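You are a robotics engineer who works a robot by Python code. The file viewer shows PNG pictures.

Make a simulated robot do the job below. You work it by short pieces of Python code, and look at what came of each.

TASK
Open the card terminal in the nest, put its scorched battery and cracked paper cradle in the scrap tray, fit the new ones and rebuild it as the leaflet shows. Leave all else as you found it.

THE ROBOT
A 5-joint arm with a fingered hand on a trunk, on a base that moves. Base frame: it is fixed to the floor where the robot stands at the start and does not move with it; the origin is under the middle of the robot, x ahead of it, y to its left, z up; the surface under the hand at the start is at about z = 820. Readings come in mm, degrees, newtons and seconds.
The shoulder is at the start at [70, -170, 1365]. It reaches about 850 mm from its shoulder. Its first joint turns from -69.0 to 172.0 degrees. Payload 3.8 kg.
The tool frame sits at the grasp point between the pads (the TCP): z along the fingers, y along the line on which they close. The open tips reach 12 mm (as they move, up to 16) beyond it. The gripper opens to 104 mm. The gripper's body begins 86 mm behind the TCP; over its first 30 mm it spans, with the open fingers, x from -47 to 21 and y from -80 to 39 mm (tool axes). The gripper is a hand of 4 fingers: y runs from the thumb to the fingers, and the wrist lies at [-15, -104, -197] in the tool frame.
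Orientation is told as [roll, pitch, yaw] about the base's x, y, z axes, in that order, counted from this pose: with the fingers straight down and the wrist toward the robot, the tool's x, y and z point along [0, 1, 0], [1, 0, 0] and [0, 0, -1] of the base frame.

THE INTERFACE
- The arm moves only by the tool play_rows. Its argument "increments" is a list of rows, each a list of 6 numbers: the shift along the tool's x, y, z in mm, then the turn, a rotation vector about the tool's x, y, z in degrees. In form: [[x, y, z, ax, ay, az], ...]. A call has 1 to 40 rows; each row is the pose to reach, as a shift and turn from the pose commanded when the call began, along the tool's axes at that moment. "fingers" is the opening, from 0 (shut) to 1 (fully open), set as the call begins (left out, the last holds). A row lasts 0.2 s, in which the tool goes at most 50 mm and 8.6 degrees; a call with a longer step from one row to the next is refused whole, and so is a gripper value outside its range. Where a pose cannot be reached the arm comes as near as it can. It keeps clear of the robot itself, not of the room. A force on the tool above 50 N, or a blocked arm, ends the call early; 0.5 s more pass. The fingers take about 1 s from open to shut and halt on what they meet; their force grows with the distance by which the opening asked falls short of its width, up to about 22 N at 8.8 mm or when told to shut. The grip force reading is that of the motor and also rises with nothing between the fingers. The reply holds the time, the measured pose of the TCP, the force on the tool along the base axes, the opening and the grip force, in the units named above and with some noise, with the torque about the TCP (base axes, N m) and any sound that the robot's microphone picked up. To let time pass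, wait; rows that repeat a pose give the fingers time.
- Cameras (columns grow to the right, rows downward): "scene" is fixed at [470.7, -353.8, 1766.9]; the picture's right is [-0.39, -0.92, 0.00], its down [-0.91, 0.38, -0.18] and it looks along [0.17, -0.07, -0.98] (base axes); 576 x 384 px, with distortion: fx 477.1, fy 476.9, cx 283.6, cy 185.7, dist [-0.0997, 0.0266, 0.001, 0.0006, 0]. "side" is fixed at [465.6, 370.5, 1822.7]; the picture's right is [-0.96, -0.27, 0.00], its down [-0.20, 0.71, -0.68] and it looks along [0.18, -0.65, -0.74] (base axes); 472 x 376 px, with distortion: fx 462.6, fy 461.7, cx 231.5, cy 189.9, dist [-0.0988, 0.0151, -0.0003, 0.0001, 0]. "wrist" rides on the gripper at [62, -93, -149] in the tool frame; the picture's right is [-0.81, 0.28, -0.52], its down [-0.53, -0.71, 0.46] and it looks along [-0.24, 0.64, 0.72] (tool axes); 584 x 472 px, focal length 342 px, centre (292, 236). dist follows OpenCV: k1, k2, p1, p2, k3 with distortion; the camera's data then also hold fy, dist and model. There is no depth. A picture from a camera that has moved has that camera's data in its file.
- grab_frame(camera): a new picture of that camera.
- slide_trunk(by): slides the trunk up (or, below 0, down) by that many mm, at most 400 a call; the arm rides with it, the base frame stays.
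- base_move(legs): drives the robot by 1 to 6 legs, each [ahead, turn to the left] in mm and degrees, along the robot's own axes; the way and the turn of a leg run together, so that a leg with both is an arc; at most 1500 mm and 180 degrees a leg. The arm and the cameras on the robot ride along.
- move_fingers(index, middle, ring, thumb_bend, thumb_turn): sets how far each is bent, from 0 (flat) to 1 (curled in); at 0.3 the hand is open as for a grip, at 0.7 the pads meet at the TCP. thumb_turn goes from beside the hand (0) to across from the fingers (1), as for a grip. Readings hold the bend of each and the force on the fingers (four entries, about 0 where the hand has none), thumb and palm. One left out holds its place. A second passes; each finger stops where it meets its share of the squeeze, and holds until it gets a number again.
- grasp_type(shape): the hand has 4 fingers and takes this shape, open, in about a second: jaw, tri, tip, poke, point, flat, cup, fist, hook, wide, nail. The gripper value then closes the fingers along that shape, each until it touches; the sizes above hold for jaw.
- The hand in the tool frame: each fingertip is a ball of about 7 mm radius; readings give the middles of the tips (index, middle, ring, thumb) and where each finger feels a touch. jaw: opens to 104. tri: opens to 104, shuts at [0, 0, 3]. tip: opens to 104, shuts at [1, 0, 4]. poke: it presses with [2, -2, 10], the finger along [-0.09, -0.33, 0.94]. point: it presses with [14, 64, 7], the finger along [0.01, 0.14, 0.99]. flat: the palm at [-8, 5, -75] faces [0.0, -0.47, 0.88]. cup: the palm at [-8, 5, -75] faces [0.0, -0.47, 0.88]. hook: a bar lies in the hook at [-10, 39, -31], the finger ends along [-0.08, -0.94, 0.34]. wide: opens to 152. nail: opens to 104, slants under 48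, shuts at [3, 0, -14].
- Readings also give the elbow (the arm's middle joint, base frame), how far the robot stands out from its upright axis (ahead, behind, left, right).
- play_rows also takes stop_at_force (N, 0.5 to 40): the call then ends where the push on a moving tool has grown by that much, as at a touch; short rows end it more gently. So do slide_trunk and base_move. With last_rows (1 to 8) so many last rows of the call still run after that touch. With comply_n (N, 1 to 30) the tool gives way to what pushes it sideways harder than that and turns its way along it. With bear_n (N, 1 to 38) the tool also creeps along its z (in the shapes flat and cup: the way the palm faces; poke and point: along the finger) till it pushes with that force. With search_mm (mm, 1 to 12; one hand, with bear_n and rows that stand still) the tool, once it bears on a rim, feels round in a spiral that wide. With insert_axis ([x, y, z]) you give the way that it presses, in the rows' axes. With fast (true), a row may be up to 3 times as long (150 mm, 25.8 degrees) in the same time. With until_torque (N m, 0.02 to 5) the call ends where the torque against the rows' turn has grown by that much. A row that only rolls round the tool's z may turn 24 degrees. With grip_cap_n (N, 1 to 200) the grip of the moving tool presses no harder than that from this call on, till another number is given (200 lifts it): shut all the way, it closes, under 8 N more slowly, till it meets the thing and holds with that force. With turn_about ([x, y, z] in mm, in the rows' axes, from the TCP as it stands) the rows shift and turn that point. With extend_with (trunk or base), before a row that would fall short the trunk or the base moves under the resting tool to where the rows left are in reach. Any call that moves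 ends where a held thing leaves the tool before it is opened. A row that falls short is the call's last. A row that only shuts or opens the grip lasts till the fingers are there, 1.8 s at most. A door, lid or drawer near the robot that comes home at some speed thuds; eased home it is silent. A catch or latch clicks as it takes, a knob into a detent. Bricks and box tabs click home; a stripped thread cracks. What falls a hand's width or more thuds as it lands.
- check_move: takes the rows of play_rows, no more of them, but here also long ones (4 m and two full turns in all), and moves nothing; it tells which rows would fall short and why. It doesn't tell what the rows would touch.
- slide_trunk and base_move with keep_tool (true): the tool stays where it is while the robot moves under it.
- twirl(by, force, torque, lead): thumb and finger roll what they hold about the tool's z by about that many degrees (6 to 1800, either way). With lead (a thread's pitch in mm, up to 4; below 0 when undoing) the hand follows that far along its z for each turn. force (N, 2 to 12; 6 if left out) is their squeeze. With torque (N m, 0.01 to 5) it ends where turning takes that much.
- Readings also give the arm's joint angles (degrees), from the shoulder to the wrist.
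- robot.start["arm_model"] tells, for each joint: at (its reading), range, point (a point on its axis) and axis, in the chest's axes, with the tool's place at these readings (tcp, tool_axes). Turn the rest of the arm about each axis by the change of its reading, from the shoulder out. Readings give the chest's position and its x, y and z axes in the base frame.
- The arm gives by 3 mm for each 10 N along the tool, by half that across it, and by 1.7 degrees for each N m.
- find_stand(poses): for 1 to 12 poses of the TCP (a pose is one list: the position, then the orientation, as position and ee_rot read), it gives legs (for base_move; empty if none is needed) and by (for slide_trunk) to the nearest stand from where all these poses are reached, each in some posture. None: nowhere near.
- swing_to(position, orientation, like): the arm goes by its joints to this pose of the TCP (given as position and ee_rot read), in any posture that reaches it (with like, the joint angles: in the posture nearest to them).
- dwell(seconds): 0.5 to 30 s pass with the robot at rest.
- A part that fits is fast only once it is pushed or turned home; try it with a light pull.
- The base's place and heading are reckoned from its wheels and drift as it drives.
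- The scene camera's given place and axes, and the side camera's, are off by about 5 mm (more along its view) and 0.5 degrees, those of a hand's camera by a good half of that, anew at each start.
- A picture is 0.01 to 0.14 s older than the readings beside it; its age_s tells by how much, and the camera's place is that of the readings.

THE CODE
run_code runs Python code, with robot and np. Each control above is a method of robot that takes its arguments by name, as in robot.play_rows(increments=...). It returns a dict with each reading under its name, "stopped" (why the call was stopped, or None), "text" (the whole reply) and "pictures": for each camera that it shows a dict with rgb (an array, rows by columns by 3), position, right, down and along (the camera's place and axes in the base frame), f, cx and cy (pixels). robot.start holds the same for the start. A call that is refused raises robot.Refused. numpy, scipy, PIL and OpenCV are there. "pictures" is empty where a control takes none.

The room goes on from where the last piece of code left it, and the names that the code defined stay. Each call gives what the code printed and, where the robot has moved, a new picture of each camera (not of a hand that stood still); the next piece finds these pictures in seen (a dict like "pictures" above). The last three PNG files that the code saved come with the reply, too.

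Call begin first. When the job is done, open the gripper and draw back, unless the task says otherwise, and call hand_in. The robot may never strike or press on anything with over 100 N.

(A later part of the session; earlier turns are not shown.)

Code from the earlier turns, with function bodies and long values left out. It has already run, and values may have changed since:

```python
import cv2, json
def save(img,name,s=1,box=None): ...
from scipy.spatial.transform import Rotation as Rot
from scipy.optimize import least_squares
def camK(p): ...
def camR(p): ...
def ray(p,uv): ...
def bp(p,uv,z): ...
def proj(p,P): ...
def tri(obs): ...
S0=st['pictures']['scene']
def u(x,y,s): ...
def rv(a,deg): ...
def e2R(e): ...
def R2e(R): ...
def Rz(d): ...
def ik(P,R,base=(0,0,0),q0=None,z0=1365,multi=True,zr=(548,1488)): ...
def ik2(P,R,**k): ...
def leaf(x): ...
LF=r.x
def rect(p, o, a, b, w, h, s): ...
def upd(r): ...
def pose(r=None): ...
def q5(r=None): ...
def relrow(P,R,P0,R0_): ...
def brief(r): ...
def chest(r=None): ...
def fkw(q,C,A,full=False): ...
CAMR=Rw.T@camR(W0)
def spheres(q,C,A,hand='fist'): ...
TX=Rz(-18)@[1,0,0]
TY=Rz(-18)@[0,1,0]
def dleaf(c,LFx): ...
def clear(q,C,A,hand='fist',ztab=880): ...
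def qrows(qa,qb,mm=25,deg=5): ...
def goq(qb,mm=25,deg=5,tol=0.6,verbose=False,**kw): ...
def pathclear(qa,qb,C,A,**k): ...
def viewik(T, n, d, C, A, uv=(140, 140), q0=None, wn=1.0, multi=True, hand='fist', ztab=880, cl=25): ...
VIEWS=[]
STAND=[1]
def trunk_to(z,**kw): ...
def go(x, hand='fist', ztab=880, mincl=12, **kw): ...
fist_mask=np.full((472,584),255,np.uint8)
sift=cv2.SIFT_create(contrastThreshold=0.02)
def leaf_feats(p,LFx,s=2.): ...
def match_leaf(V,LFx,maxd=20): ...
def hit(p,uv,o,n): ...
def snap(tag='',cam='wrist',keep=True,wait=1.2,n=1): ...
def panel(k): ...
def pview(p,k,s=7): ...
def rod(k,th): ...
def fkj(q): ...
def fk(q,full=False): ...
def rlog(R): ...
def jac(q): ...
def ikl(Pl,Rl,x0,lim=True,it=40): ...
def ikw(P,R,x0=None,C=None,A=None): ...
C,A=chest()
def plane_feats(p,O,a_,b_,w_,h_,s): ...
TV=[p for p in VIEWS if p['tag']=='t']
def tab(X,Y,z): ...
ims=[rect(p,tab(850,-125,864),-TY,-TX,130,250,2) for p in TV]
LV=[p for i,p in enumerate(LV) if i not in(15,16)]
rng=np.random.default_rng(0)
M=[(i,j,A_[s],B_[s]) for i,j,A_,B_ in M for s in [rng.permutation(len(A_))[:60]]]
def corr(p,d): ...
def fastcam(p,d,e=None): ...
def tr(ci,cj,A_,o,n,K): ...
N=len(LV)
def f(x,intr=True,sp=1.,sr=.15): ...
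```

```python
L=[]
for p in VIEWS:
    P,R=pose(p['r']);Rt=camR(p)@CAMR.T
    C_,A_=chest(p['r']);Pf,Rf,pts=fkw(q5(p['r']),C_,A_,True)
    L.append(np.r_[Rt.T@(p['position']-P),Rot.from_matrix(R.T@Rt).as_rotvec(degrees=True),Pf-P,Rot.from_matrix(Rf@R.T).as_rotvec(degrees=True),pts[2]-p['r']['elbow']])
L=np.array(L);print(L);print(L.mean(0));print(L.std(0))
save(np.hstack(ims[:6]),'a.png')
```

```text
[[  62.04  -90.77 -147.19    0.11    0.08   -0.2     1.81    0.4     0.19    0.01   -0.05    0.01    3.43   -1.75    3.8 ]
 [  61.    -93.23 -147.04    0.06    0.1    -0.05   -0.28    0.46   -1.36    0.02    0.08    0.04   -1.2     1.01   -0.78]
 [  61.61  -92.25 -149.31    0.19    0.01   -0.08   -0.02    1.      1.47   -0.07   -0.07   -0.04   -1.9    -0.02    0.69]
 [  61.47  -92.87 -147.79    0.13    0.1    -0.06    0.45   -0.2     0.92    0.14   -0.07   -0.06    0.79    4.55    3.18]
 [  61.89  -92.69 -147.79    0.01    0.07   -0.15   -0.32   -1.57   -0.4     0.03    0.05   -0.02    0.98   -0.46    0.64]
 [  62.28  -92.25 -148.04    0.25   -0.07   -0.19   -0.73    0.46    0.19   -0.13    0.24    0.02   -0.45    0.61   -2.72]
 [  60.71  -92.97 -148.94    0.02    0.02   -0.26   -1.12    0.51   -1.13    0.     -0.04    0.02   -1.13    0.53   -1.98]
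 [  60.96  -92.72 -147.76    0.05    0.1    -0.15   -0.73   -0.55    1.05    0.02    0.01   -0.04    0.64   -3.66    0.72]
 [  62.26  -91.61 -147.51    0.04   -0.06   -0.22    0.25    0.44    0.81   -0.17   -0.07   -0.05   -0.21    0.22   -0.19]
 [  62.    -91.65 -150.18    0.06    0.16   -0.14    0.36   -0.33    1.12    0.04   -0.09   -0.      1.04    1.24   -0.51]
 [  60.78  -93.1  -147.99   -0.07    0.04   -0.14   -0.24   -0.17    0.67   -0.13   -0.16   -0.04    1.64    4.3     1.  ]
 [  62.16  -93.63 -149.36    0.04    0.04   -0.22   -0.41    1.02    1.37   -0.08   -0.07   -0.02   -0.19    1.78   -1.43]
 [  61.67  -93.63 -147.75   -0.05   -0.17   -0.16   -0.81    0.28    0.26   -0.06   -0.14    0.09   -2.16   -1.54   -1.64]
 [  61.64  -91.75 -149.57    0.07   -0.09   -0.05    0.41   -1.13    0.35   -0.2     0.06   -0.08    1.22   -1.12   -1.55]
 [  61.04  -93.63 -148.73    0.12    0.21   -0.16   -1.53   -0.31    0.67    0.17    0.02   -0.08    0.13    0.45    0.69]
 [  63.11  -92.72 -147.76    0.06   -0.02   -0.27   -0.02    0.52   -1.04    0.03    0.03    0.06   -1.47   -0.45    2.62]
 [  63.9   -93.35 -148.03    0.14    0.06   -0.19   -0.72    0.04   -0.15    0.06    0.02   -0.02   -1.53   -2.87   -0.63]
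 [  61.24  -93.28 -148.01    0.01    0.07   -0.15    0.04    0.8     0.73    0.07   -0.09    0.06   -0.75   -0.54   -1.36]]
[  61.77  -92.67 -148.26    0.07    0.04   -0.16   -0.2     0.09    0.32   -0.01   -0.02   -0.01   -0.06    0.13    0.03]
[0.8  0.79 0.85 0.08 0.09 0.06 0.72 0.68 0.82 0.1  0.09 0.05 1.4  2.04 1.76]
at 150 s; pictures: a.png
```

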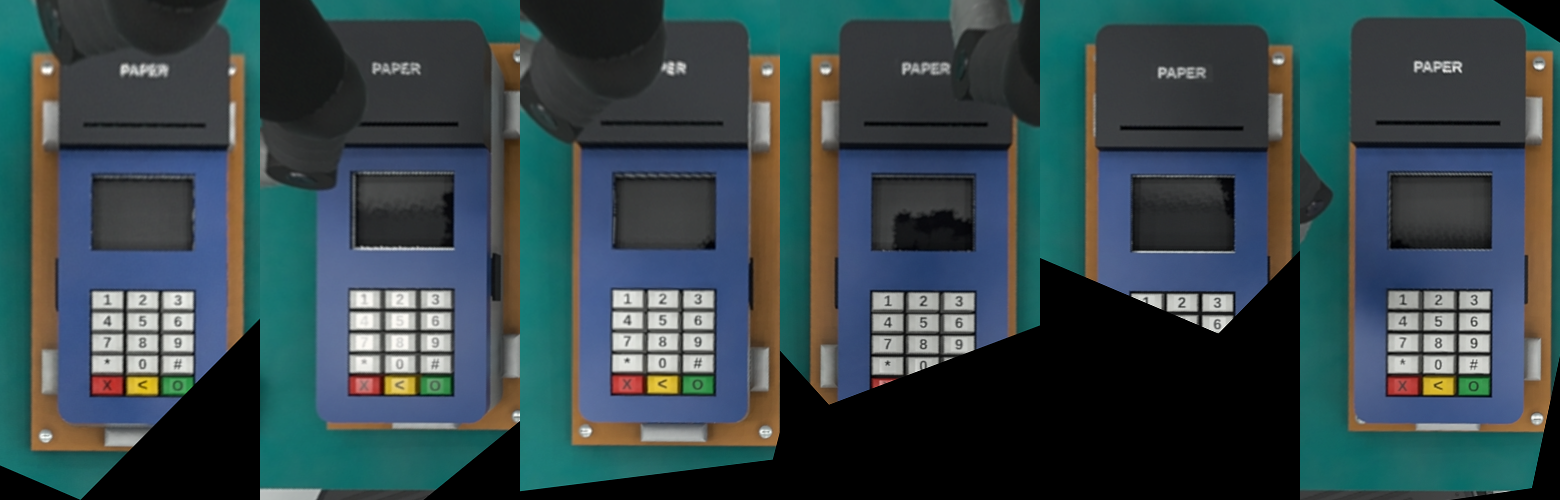

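```python
CAMR=Rot.from_rotvec(np.radians(L.mean(0)[3:6])).as_matrix()@CAMR
CAMP=np.array([61.8,-92.7,-148.3])
CH={1:[]}
for p in VIEWS: CH[1].append(p['r']['chest position'][:2])
def fused(p):
    # best tool pose for a settled picture (odometry frame)
    r=p['r'];P,R=pose(r);Rc=camR(p)@CAMR.T;C_,A_=chest(r)
    cs=np.unique(np.array(CH.get(p['stand'],[])+[list(C_[:2])]),axis=0);C_=np.r_[cs.mean(0),C_[2]]
    Pf,Rf=fkw(q5(r),C_,A_)
    Rm=Rot.from_matrix([R,Rc,Rf]).mean(weights=[.7,2,1.2]).as_matrix()
    wf=np.array([1/(.3**2+.25/len(cs))]*2+[1/.34])
    Pm=(P*4+(p['position']-Rm@CAMP)*3+(Pf-[-.2,.1,.3])*wf)/(7+wf)
    return Pm,Rm
def nomcam(p):
    P,R=fused(p);q=dict(p);q['position']=P+R@CAMP;q['right'],q['down'],q['along']=(R@CAMR).T
    return q
def ncc_shift(ref,im,cx,cy,hw,hh,sr):
    t=ref[cy-hh:cy+hh,cx-hw:cx+hw];s=im[cy-hh-sr:cy+hh+sr,cx-hw-sr:cx+hw+sr]
    if s.shape!=(2*(hh+sr),2*(hw+sr)) or t.shape!=(2*hh,2*hw): return None
    c=cv2.matchTemplate(s,t,cv2.TM_CCOEFF_NORMED);_,m,_,(x,y)=cv2.minMaxLoc(c)
    if x in(0,2*sr) or y in (0,2*sr): return None
    dx=(c[y,x-1]-c[y,x+1])/(2*(c[y,x-1]-2*c[y,x]+c[y,x+1]));dy=(c[y-1,x]-c[y+1,x])/(2*(c[y-1,x]-2*c[y,x]+c[y+1,x]))
    return x-sr+dx,y-sr+dy,m
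def gray(im): return cv2.cvtColor(im,cv2.COLOR_RGB2GRAY).astype(np.float32)
idxT=[i for i,p in enumerate(VIEWS) if p['tag']=='t']
s=6;O=tab(850,-125,864)
RI={i:gray(rect(VIEWS[i],O,-TY,-TX,130,250,s)) for i in idxT}
def vis(p,uv,mask=fist_mask,b=8):
    x,y=int(round(uv[0])),int(round(uv[1]))
    return b<x<584-b and b<y<472-b and mask[y-b:y+b,x-b:x+b].min()>0
ref=idxT[5];OBS=[]  # (point id, view, uv)
keys=[(106+36*i,300+21.5*j) for j in range(5) for i in range(3)]
for k,(x,y) in enumerate(keys):
    cx,cy=int(x*3),int(y*3)
    for i in idxT:
        m=ncc_shift(RI[ref],RI[i],cx,cy,22,20,20)
        if m is None or m[2]<.8: continue
        uv=proj(VIEWS[i],O-TY*(cx+m[0])/s-TX*(cy+m[1])/s)
        if vis(VIEWS[i],uv): OBS.append((k,i,uv))
for k,x in ((15,120),(16,138),(17,155)):
    cx,cy=x*3,67*3
    for i in idxT:
        m=ncc_shift(RI[ref],RI[i],cx,cy,30,26,28)
        if m is None or m[2]<.8: continue
        uv=proj(VIEWS[i],O-TY*(cx+m[0])/s-TX*(cy+m[1])/s)
        if vis(VIEWS[i],uv): OBS.append((k,i,uv))
print(len(OBS),np.bincount([o_[1] for o_ in OBS]))
NV=[nomcam(p) for p in VIEWS];lmap=[i for i in range(len(VIEWS)) if i not in (15,16)]
X0=np.array([tri([(VIEWS[i],uv) for kk,i,uv in OBS if kk==k])[0] for k in range(18)])
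N=len(NV);ok_=np.array([o_[0] for o_ in OBS]);oi=np.array([o_[1] for o_ in OBS]);ouv=np.array([o_[2] for o_ in OBS])
M2=[(lmap[i],lmap[j],A_[:25],B_[:25]) for i,j,A_,B_ in M]
def f(x):
    L=LF.copy();L[0]+=x[0];L[2]+=x[1];L[3]+=x[2];o,a,up,w,h=leaf(L);n=np.cross(a,up)
    K=(342.2,292+x[9],236+x[10],0)
    E=x[11:11+6*N].reshape(N,6);V=[fastcam(p,x[3:9],E[i]) for i,p in enumerate(NV)]
    X=X0+x[11+6*N:].reshape(-1,3)
    Pc=np.einsum('ni,nij->nj',X[ok_]-np.array([v[0] for v in V])[oi],np.array([v[1] for v in V])[oi])
    e=Pc[:,:2]/Pc[:,2:]*342.2+K[1:3]-ouv
    return np.concatenate([(tr(V[i],V[j],A_,o,n,K)-B_).ravel()/.4 for i,j,A_,B_ in M2]+[e.ravel()/.25,(E/[.3,.3,.3,.04,.04,.04]).ravel(),x[9:11]/.5])
r_=least_squares(f,np.zeros(11+6*N+54),max_nfev=12)
print(r_.x[:11]);print(np.sqrt(np.diag(np.linalg.inv(r_.jac.T@r_.jac)))[:11]);print(r_.fun[:-6*N-2-2*len(OBS)].std()*.4,r_.fun[-6*N-2-2*len(OBS):-6*N-2].std()*.25)
E=r_.x[11:11+6*N].reshape(N,6);print(E.std(0));Xk=X0+r_.x[11+6*N:].reshape(-1,3);print(np.c_[Xk@TX,Xk@TY,Xk[:,2]])
HE=r_.x[:11].copy()
```

```text
100 [ 0  0  0  0  0  0  0  0  0  0 14  8 15 11  5 18 14 15]
[ 5.49 -0.47  0.67 -2.14 -0.32  1.11  0.28  0.11 -0.2  -0.49 -0.2 ]
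[0.49 0.04 0.03 0.18 0.14 0.2  0.02 0.02 0.03 0.11 0.11]
0.23121106883500928 0.042117431418643644
[0.13 0.15 0.29 0.02 0.02 0.02]
[[ 699.32 -178.33  865.55]
 [ 699.41 -196.05  865.56]
 [ 699.5  -213.69  865.55]
 [ 688.82 -178.38  865.59]
 [ 688.92 -196.1   865.58]
 [ 688.99 -213.77  865.56]
 [ 678.16 -178.44  865.65]
 [ 678.28 -196.12  865.58]
 [ 678.37 -213.8   865.5 ]
 [ 667.69 -178.51  865.6 ]
 [ 667.8  -196.2   865.62]
 [ 667.87 -213.88  865.63]
 [ 657.09 -178.54  865.65]
 [ 657.16 -196.25  865.69]
 [ 657.24 -213.94  865.62]
 [ 810.49 -185.75  870.07]
 [ 810.48 -194.37  870.21]
 [ 810.56 -202.5   870.13]]
at 150 s; pictures: none, as the robot has not moved
```

```python
from scipy.ndimage import map_coordinates, gaussian_filter
LF[0]+=HE[0];LF[2]+=HE[1];LF[3]+=HE[2];o,a,up,w,h=leaf(LF);nL=np.cross(a,up)
TCP_=CAMP+CAMR@HE[3:6];TCR=CAMR@Rot.from_rotvec(np.radians(HE[6:9])).as_matrix()   # true camera in tool frame
# nest frame N: x toward the printer end, y left, z = world z ; TS[stand]=(origin in odometry frame, yaw)
TS={1:(np.r_[tab(732,-195.9,0)[:2],0],-17.71)}
def toN(P,st_=None):
    o_,y=TS[st_ or STAND[0]];return (np.array(P,float)-o_)@Rz(y)
def toW(P,st_=None):
    o_,y=TS[st_ or STAND[0]];return np.array(P,float)@Rz(y).T+o_
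def RN(R,st_=None): return Rz(TS[st_ or STAND[0]][1]).T@R
def RW(R,st_=None): return Rz(TS[st_ or STAND[0]][1])@R
def mkcam(p,P,R):
    q=dict(p);q['P']=P;q['R']=R;q['position']=P+R@TCP_;q['right'],q['down'],q['along']=(R@TCR).T
    q['f']=342.2;q['cx']=292+HE[9];q['cy']=236+HE[10];q.pop('fy',None);return q
def cal(p):
    P,R=fused(p);return mkcam(p,toN(P,p['stand']),RN(R,p['stand']))
CV=[]
for i,p in enumerate(VIEWS):
    P,R=fused(p);CV.append(mkcam(p,toN(P+E[i,:3]),RN(Rot.from_rotvec(np.radians(E[i,3:])).as_matrix()@R)))
for c in CV: c['mask']=fist_mask
def pj(c,P):
    Pc=(np.asarray(P,float).reshape(-1,3)-c['position'])@np.array([c['right'],c['down'],c['along']]).T
    if 'dist' in c: return proj(c,np.asarray(P,float).reshape(-1,3))
    z=np.where(Pc[:,2:]>5,Pc[:,2:],np.nan)
    return Pc[:,:2]/z*c['f']+[c['cx'],c['cy']]
def top(c,z,x0,x1,y0,y1,s=5,grid=10):
    # plan view at height z: up=+x, left=+y
    im=np.ascontiguousarray(rect(c,np.array([x1,y1,z],float),np.array([0,-1.,0]),np.array([-1.,0,0]),y1-y0,x1-x0,s))
    if grid:
        for x in range(int(np.ceil(x0/grid))*grid,int(x1)+1,grid):
            v=int((x1-x)*s);cv2.line(im,(0,v),(8,v),(255,255,0),1);cv2.putText(im,str(x),(9,v+4),0,.38,(255,255,0),1)
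            for y in range(int(np.ceil(y0/grid))*grid,int(y1)+1,grid): cv2.circle(im,(int((y1-y)*s),v),1,(255,0,255),-1)
        for y in range(int(np.ceil(y0/grid))*grid,int(y1)+1,grid):
            v=int((y1-y)*s);cv2.line(im,(v,0),(v,8),(255,255,0),1);cv2.putText(im,str(y),(v-10,20),0,.38,(255,255,0),1)
    return im
def seg(A_,B_,step=2.,nrm=None):
    A_=np.array(A_,float);B_=np.array(B_,float);return (A_,B_)
def samp(segs,ns):
    P=[];D=[];I=[]
    for k,(s_,n) in enumerate(zip(segs,ns)):
        A_=np.array(s_[0],float);B_=np.array(s_[1],float);t=(np.arange(n)+.5)/n
        P.append(A_+t[:,None]*(B_-A_));D.append(np.tile((B_-A_)/np.linalg.norm(B_-A_),(n,1)));I+= [k]*n
    return np.vstack(P),np.vstack(D),np.array(I)
def occl(c,P,boxes):
    # boxes: (lo,hi) axis aligned in N
    o_=c['position'];d=P-o_;out=np.zeros(len(P),bool)
    for lo,hi in boxes:
        with np.errstate(divide='ignore',invalid='ignore'):
            t0=(np.array(lo)-o_)/d;t1=(np.array(hi)-o_)/d
        tn=np.minimum(t0,t1).max(1);tf=np.maximum(t0,t1).min(1)
        out|=(tn<tf)&(tn<1-1.0/np.linalg.norm(d,axis=1))&(tf>0)
    return out
def findedges(c,P,D,sr,boxes=(),thr=6,tang=1.):
    uv=pj(c,P);t=pj(c,P+D*.1)-uv;t/=np.linalg.norm(t,axis=1,keepdims=True);n=np.c_[-t[:,1],t[:,0]]
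    H,W=c['rgb'].shape[:2]
    ok=np.isfinite(uv).all(1)&(uv[:,0]>4)&(uv[:,0]<W-5)&(uv[:,1]>4)&(uv[:,1]<H-5)&~occl(c,P,boxes)
    uv=np.nan_to_num(uv);t=np.nan_to_num(t);n=np.nan_to_num(n)
    if c.get('mask') is not None:
        ok&=c['mask'][np.clip(uv[:,1].astype(int),0,H-1),np.clip(uv[:,0].astype(int),0,W-1)]>0
    ss=np.arange(-sr-1,sr+1.01,.25);img=c['rgb'].astype(np.float32)
    pr=0
    for k in (-tang,0,tang):
        q=uv[:,None,:]+ss[None,:,None]*n[:,None,:]+k*t[:,None,:]
        pr=pr+np.stack([map_coordinates(img[...,ch],[q[...,1],q[...,0]],order=1,mode='nearest') for ch in range(3)],-1)/3
    g=np.linalg.norm(gaussian_filter(pr,(0,2,0),order=(0,1,0),mode='nearest'),axis=2)*4
    lm=np.zeros_like(g,bool);lm[:,1:-1]=(g[:,1:-1]>=g[:,:-2])&(g[:,1:-1]>=g[:,2:]);lm&=np.abs(ss)<=sr
    sc=g*lm*np.exp(-.5*(ss/(sr*.7))**2);j=np.clip(sc.argmax(1),1,len(ss)-2);i=np.arange(len(P))
    a_,b_,c_=g[i,j-1],g[i,j],g[i,j+1];off=ss[j]+.25*np.clip((a_-c_)/(2*(a_-2*b_+c_)-1e-9),-1,1)
    ok&=(sc.max(1)>0)&(b_>thr)
    return ok,uv+off[:,None]*n,n
def fit(cams,model,x0,srs=(5,3,2,1.5),step=1.5,boxes=(),prior=None,camfn=None,thr=6,verbose=True):
    # model(x,cam)->segments ; camfn(x,k,cam)->cam
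    x=np.array(x0,float);camfn=camfn or (lambda x,k,c:c)
    for sr in srs:
        D_=[]
        for k,c in enumerate(cams):
            cc=camfn(x,k,c);S=model(x,cc);ns=[max(1,int(np.linalg.norm(np.array(s_[1])-s_[0])/step)) for s_ in S]
            P,D,I=samp(S,ns);ok,q,n=findedges(cc,P,D,sr,boxes,thr);D_.append((ns,ok,q[ok],n[ok],I[ok],cc))
        def f(y):
            r=[((pj(camfn(y,k,c),samp(model(y,D_[k][5]),D_[k][0])[0][D_[k][1]])-D_[k][2])*D_[k][3]).sum(1) for k,c in enumerate(cams)]
            return np.concatenate(r+[(y-x0)/(np.array(prior) if prior is not None else 100.)*1.])
        r=least_squares(f,x,loss='cauchy',f_scale=max(.3,sr/6),max_nfev=15);x=r.x
    res=r.fun[:-len(x)];fit.last=(D_,res);fit.sd=np.sqrt(np.diag(np.linalg.inv(r.jac.T@r.jac)))*.5
    if verbose: print('fit',np.round(x,2),'n',len(res),'mad %.2f'%np.median(np.abs(res)),'inl %.2f'%np.mean(np.abs(res)<.6),'sd',np.round(fit.sd,2))
    return x
def over(c,segs,s=2,box=None,col=(255,255,0),pts=None):
    im=cv2.resize(c['rgb'],None,fx=s,fy=s,interpolation=cv2.INTER_CUBIC)
    for s_ in segs:
        q=pj(c,np.linspace(np.array(s_[0],float),np.array(s_[1],float),max(2,int(np.linalg.norm(np.array(s_[1])-s_[0])/2))))
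        for v in q:
            if np.isfinite(v).all() and abs(v).max()<5000: cv2.circle(im,(int(round(((v[0]+.5)*s-.5)*16)),int(round(((v[1]+.5)*s-.5)*16))),12,col,-1,cv2.LINE_AA,4)
    if box is not None: im=im[int(box[1]*s):int(box[3]*s),int(box[0]*s):int(box[2]*s)]
    return im
def rectseg(x0,x1,y0,y1,z,m=2,sides='fblr'):
    S={'f':([x0,y0+m,z],[x0,y1-m,z]),'b':([x1,y0+m,z],[x1,y1-m,z]),'r':([x0+m,y0,z],[x1-m,y0,z]),'l':([x0+m,y1,z],[x1-m,y1,z])}
    return [S[k] for k in sides]
T8=CV[10:]
save(np.hstack([top(c,829,-120,120,-65,65,4) for c in (T8[2],T8[3],T8[5])]),'a.png')
def side(c,y,x0,x1,z0,z1,s=6):
    im=np.ascontiguousarray(rect(c,np.array([x0,y,z1],float),np.array([1.,0,0]),np.array([0,0,-1.]),x1-x0,z1-z0,s))
    for z in range(int(np.ceil(z0/5))*5,int(z1),5):
        v=int((z1-z)*s);cv2.putText(im,str(z),(0,v+4),0,.38,(255,255,0),1)
        for x in range(int(np.ceil(x0/10))*10,int(x1)+1,10): cv2.circle(im,(int((x-x0)*s),v),1,(255,0,255),-1)
    for x in range(int(np.ceil(x0/10))*10,int(x1)+1,10): cv2.putText(im,str(x),(int((x-x0)*s)-10,12),0,.38,(255,255,0),1)
    return im
save(side(T8[1],-42,-120,120,815,885),'b.png')
```

```text
at 150 s; pictures: a.png, b.png
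```

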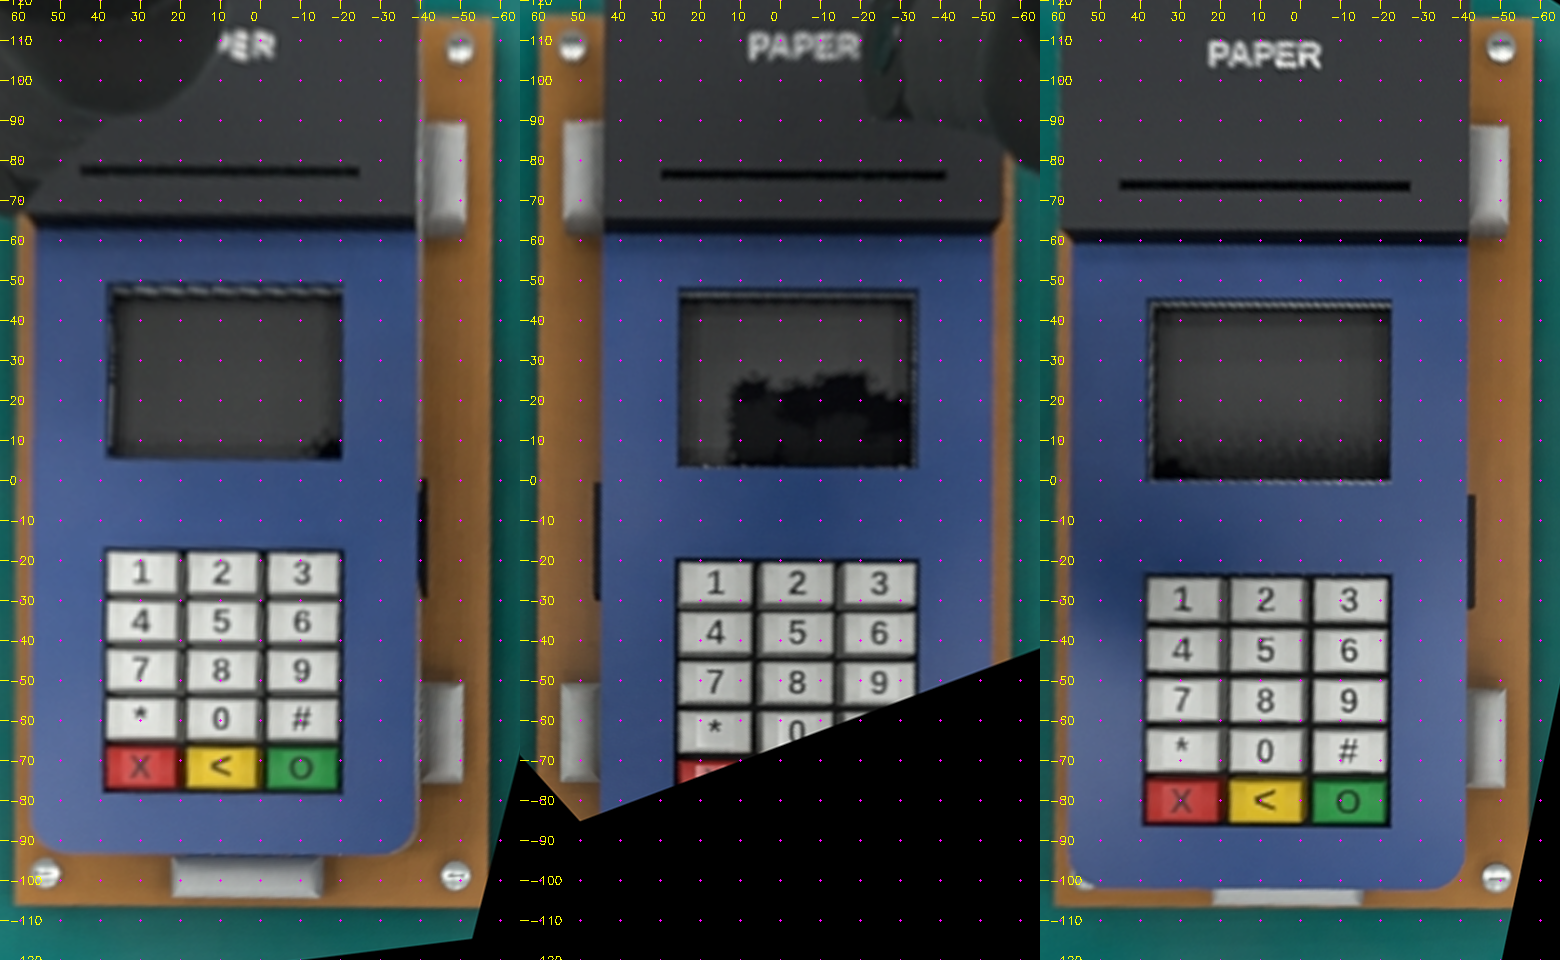

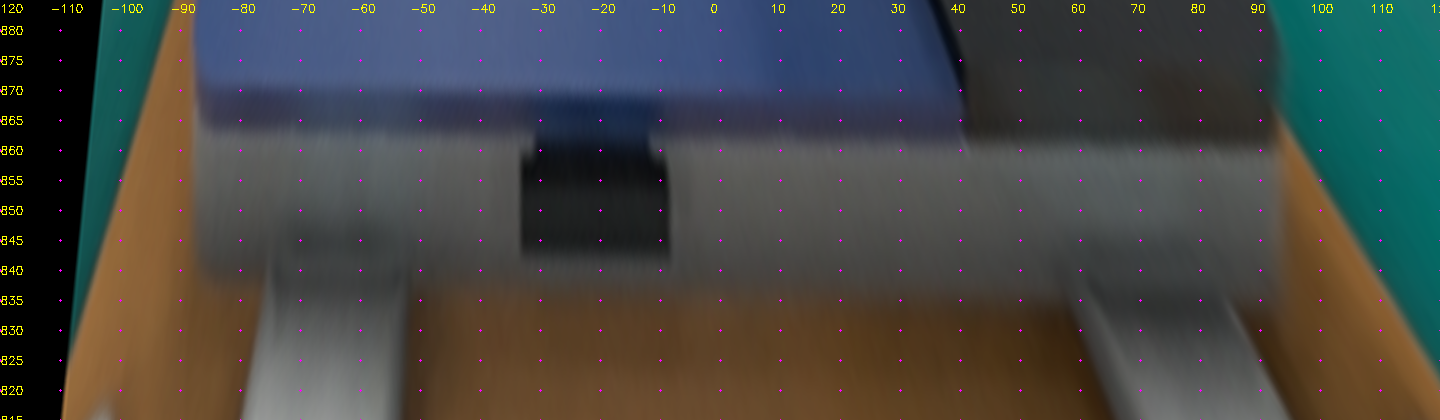

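```python
def xf(segs,x,y,yaw,z=0):
    R=Rz(yaw);t=np.array([x,y,z],float);return [(R@np.array(a_,float)+t,R@np.array(b_,float)+t) for a_,b_ in segs]
TERM=[([-86,-41,829],[95,42,864]),([42,-41,829],[96,42,870])]
# blue top: outer sides, front, windows
def m_top(x,c):
    cy,yaw,z,hw,xf_,w0,w1,ww=x
    S=[([xf_+10,hw,z],[38,hw,z]),([xf_+10,-hw,z],[38,-hw,z]),([xf_,-hw+10,z],[xf_,hw-10,z])]+rectseg(w0,w1,-ww,ww,z)
    return xf(S,0,cy,yaw)
xt=fit(T8,m_top,[0,-.3,864.5,42,-92,-7,31,26],srs=(6,4,2,1.5))
def m_cov(x,c):
    cy,yaw,z,hw,x0,x1=x
    S=[([x0+2,hw,z],[x1-10,hw,z]),([x0+2,-hw,z],[x1-10,-hw,z]),([x0,-hw+3,z],[x0,hw-3,z]),([x1,-hw+10,z],[x1,hw-10,z])]
    return xf(S,0,cy,yaw)
xc=fit(T8,m_cov,[0,-.3,870,42,43,103],srs=(7,4,2,1.5))
def m_nest(x,c):
    cx,cy,yaw,z,hl,hw=x
    return xf(rectseg(-hl,hl,-hw,hw,z),cx,cy,yaw)
xn=fit(T8,m_nest,[5,1,-.3,829,111,59],boxes=TERM,srs=(6,4,2,1.5))
ims=[over(c,m_top(xt,c)+m_cov(xc,c)+m_nest(xn,c),1.5) for c in T8]
save(np.vstack([np.hstack([ims[1],ims[2]]),np.hstack([ims[3],ims[5]])]),'a.png')
```

```text
fit [  1.47  -0.3  863.81  42.09 -93.72  -7.22  29.    25.9 ] n 2098 mad 0.21 inl 0.91 sd [0.01 0.02 0.05 0.02 0.02 0.04 0.06 0.03]
fit [  1.38  -0.26 869.55  41.94  42.86 102.42] n 992 mad 0.09 inl 0.99 sd [0.05 0.04 0.06 0.02 0.04 0.05]
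fit [  4.78   1.43  -0.31 830.14 111.45  59.04] n 2112 mad 0.11 inl 0.94 sd [0.03 0.01 0.01 0.07 0.03 0.02]
at 150 s; pictures: a.png
```

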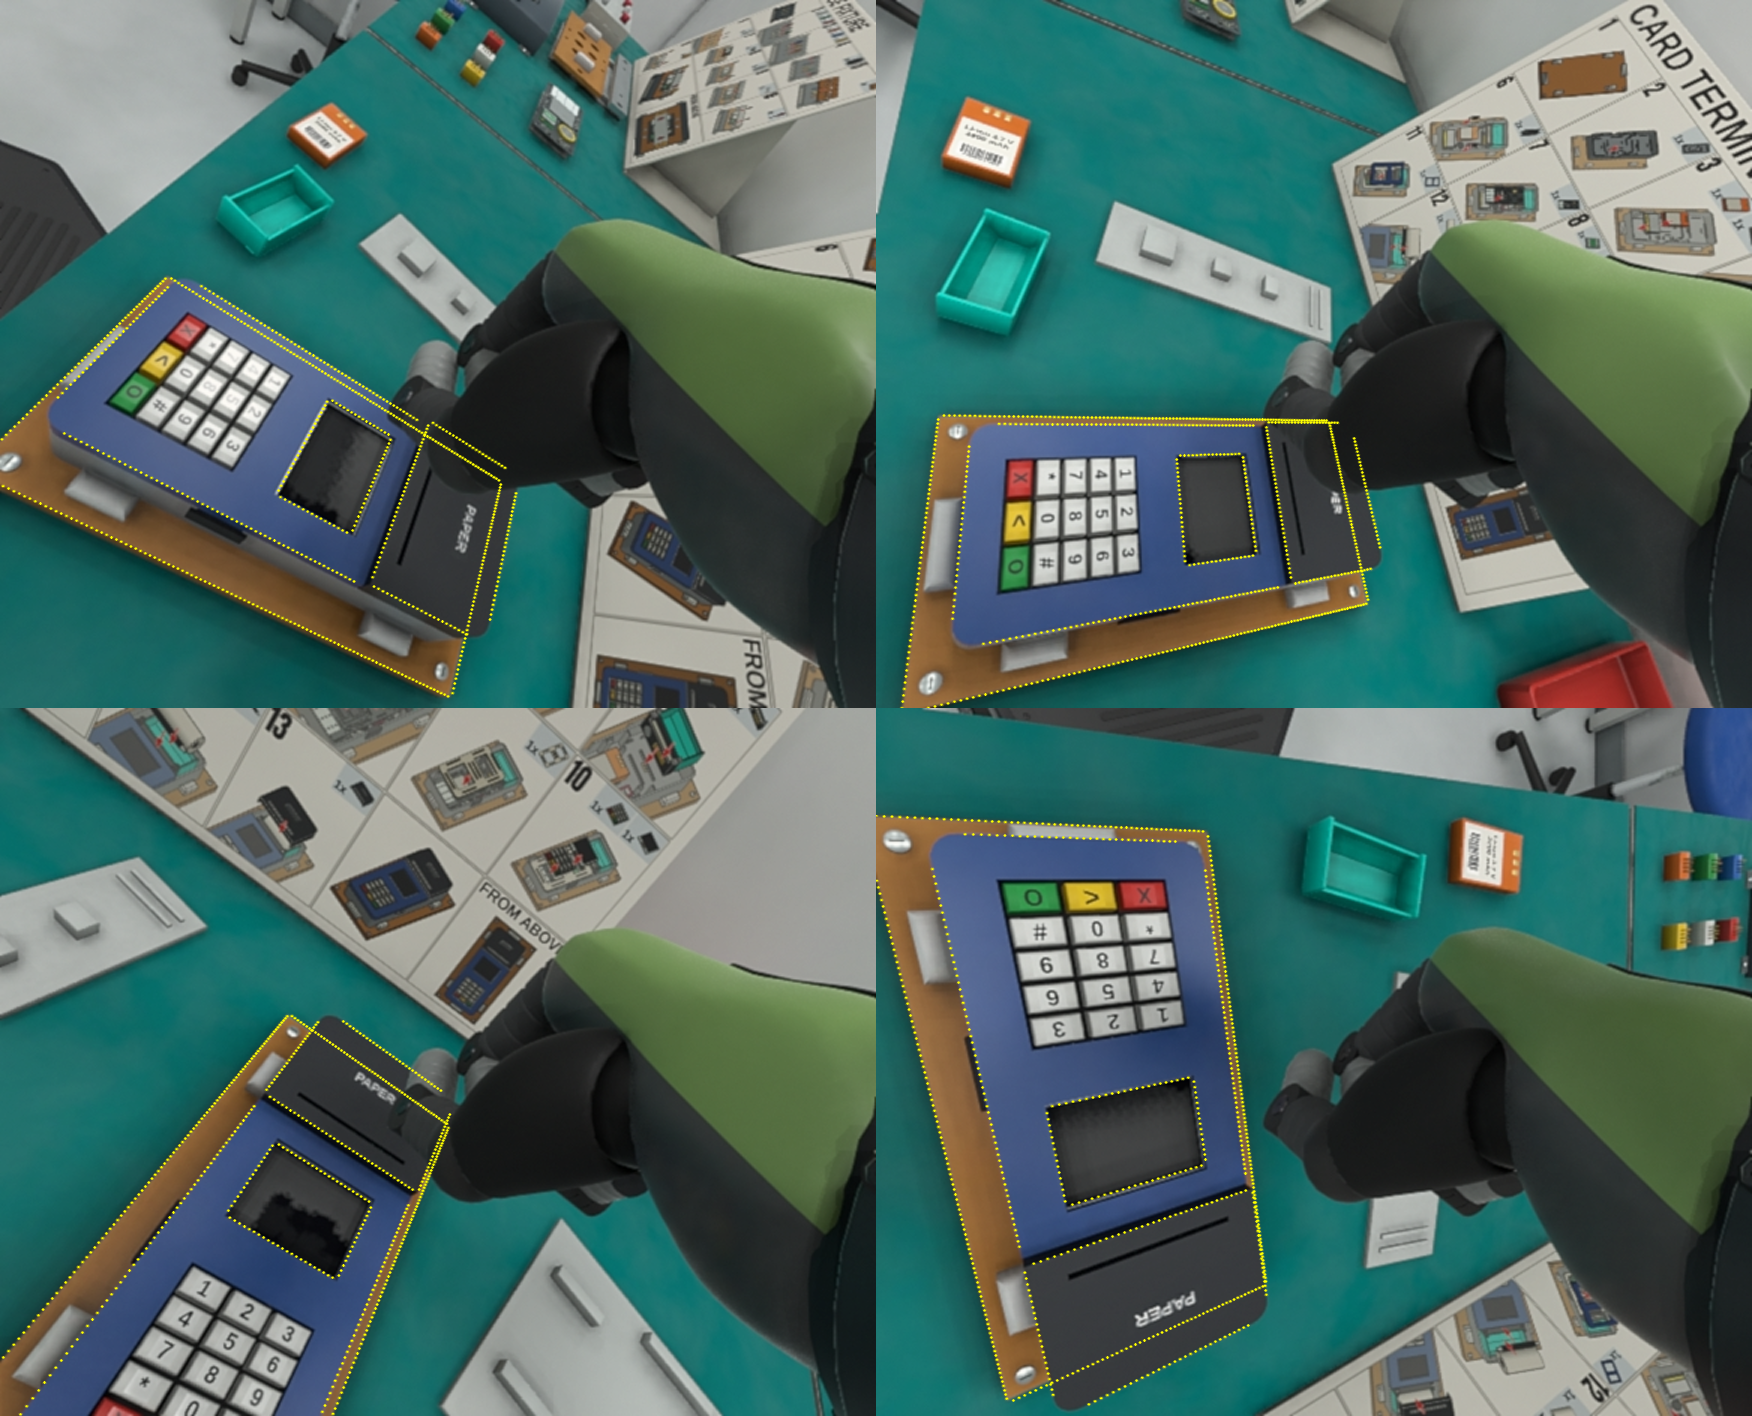

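```python
oldTS=TS[1]
TS[1]=(toW([4.78,1.43,0]),-18.02)
for c in CV:
    Pw_=c['P']@Rz(oldTS[1]).T+oldTS[0];Rw_=Rz(oldTS[1])@c['R'];c.update(mkcam(c,toN(Pw_),RN(Rw_)))
LFN=None
def look(T,n_=(0,0,1),d=230,uv=(150,200),wn=.3,cl=25,ztab=875,tag='m',n=2,hand='fist',mask=None,q0=None):
    C,A=chest();n_=np.array(n_,float);n_/=np.linalg.norm(n_)
    x,fu=viewik(toW(T),Rz(TS[STAND[0]][1])@n_,d,C,A,uv=uv,multi=False,wn=wn,cl=cl,ztab=ztab,hand=hand,q0=q0)
    print('look',x,fu[:6],clear(x[:5],np.r_[C[:2],x[5]],A,hand,ztab))
    r=go(x,ztab=ztab,hand=hand);return shot(tag,n,mask)
def shot(tag='m',n=2,mask=None,wait=1.2):
    p=snap(tag,n=n,wait=wait);CH.setdefault(p['stand'],[]).append(p['r']['chest position'][:2])
    c=cal(p);c['mask']=fist_mask if mask is None else mask;CV.append(c);return c
def grid(cs,name='a.png',s=1.3,cols=2):
    ims=[c['rgb'] if isinstance(c,dict) else c for c in cs]
    while len(ims)%cols: ims.append(np.zeros_like(ims[0]))
    save(np.vstack([np.hstack(ims[i:i+cols]) for i in range(0,len(ims),cols)]),name,s)
print(toN(bp(S0,u(1000,440,2.5),820)),toN(bp(S0,u(905,115,2.5),820)),toN(bp(S0,u(1099,160,2.5),820)))
m1=look([0,-200,825],(0,0,1),300,uv=(170,200))
m2=look([0,-260,825],(-.4,-.4,1),290,uv=(150,220))
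m3=look([0,-220,825],(-.5,.3,1),300,uv=(150,230))
m4=look([230,-290,825],(-.8,0,1),330,uv=(170,200))
grid([m1,m2,m3,m4])
```

```text
[  -4.27 -248.63  820.  ] [ 287.44 -204.78  820.  ] [ 233.79 -367.98  820.  ]
look [ -62.    109.25   63.78   36.75   17.42 1344.9 ] [0.16 0.01 0.   9.67 4.47 1.96] [np.float64(86.38789586448945), 'table']
look [ -54.06   99.87   48.01   61.08    4.64 1284.96] [-0.    0.01  0.    0.   -0.07 -0.02] [np.float64(81.96043958870564), 'table']
look [ -62.    102.57   88.18  -20.53   64.63 1402.47] [-0.04 -0.01  0.    1.38  0.4   0.39] [np.float64(89.13996563746332), 'table']
look [ -52.45  117.82   48.34   30.6    20.51 1180.43] [-0.01  0.01  0.    0.04 -0.21  0.09] [np.float64(97.7036255055774), 'table']
at 174 s; pictures: scene, wrist, side, a.png
```

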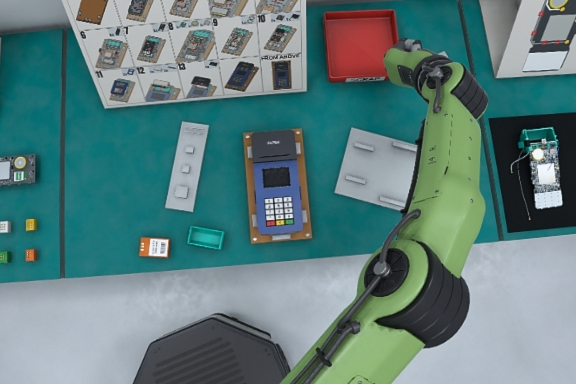

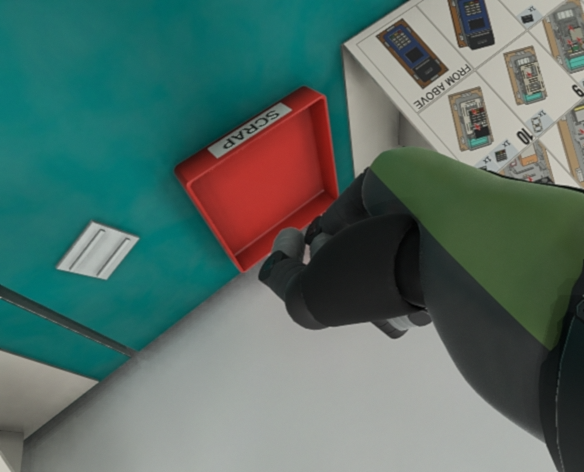

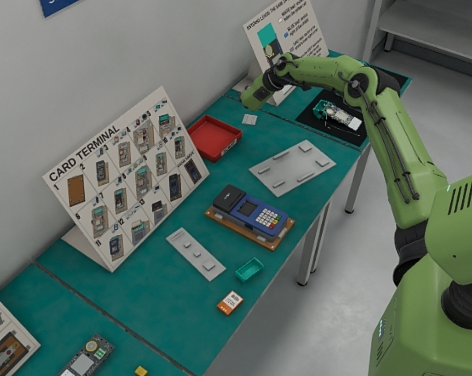

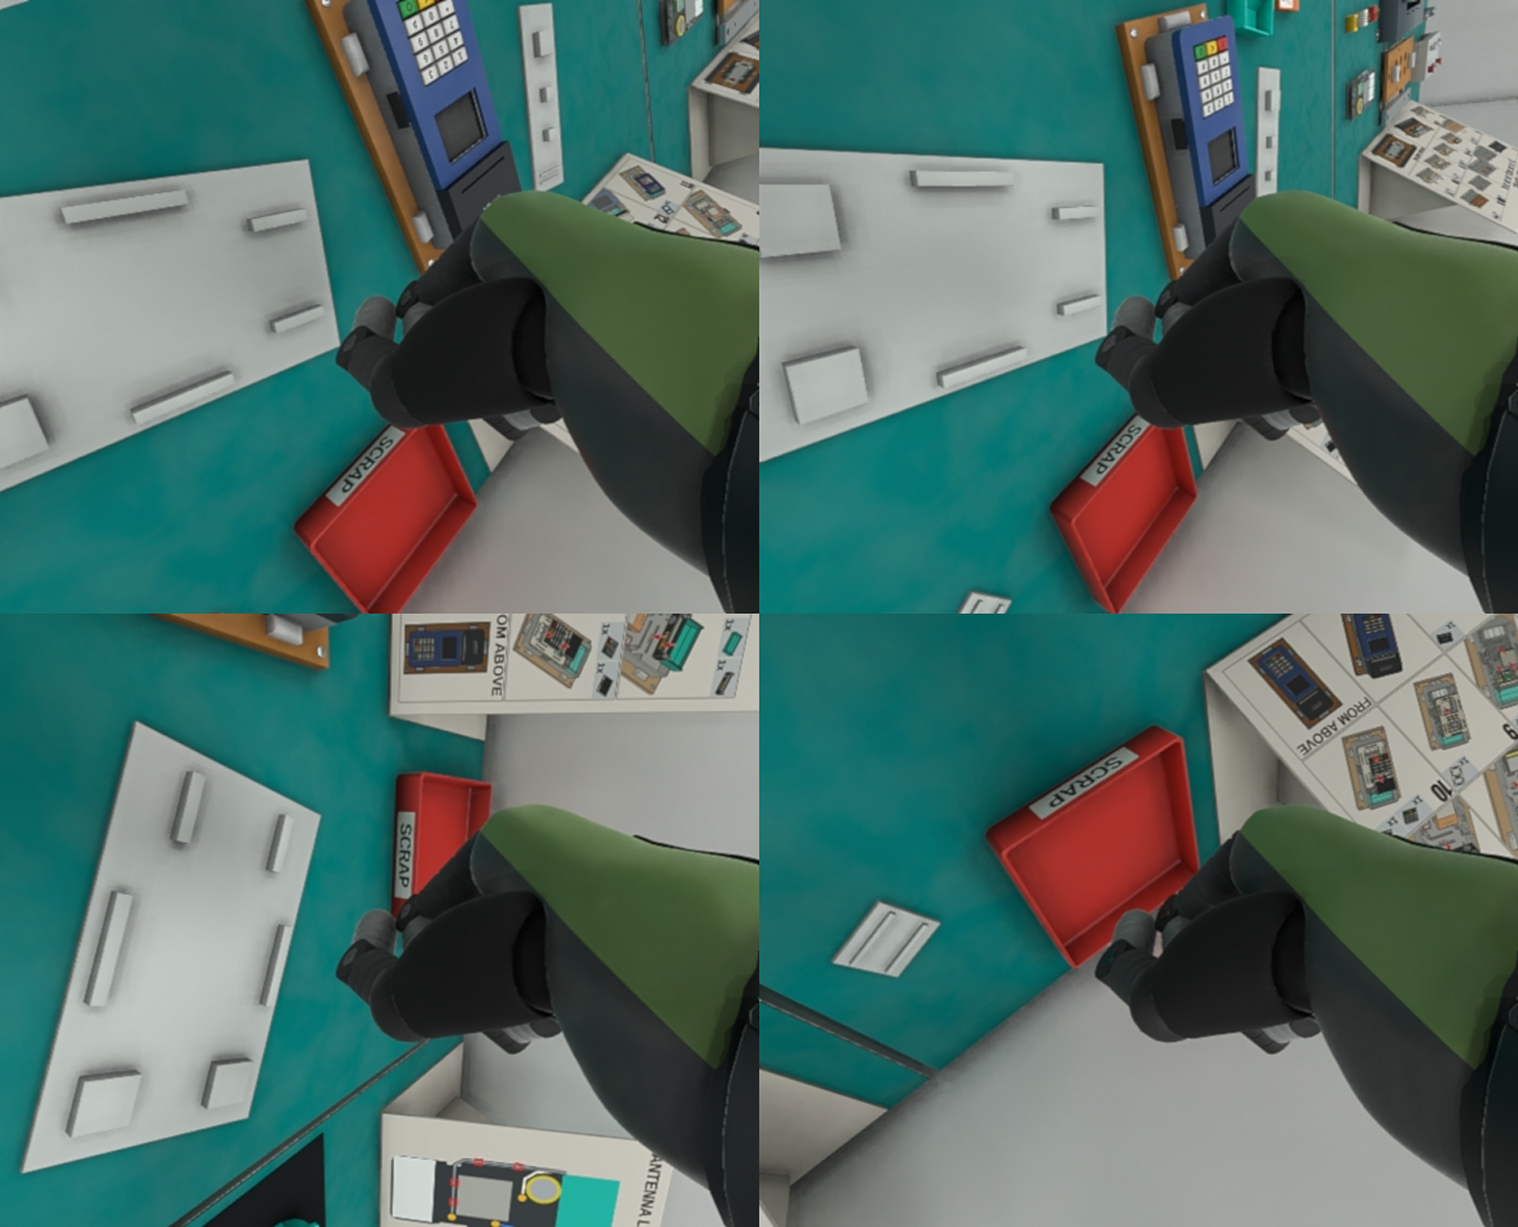

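```python
save(np.hstack([top(m3,823,-120,130,-400,-100,2.8,20),top(m2,823,-120,130,-400,-100,2.8,20)]),'a.png')
save(top(m4,823,180,400,-420,-100,3.5,20),'b.png')
save(np.hstack([top(CV[12],823,-140,170,100,330,3,20),top(CV[10],823,-140,170,100,330,3,20)]),'c.png')
```

```text
at 174 s; pictures: a.png, b.png, c.png
```

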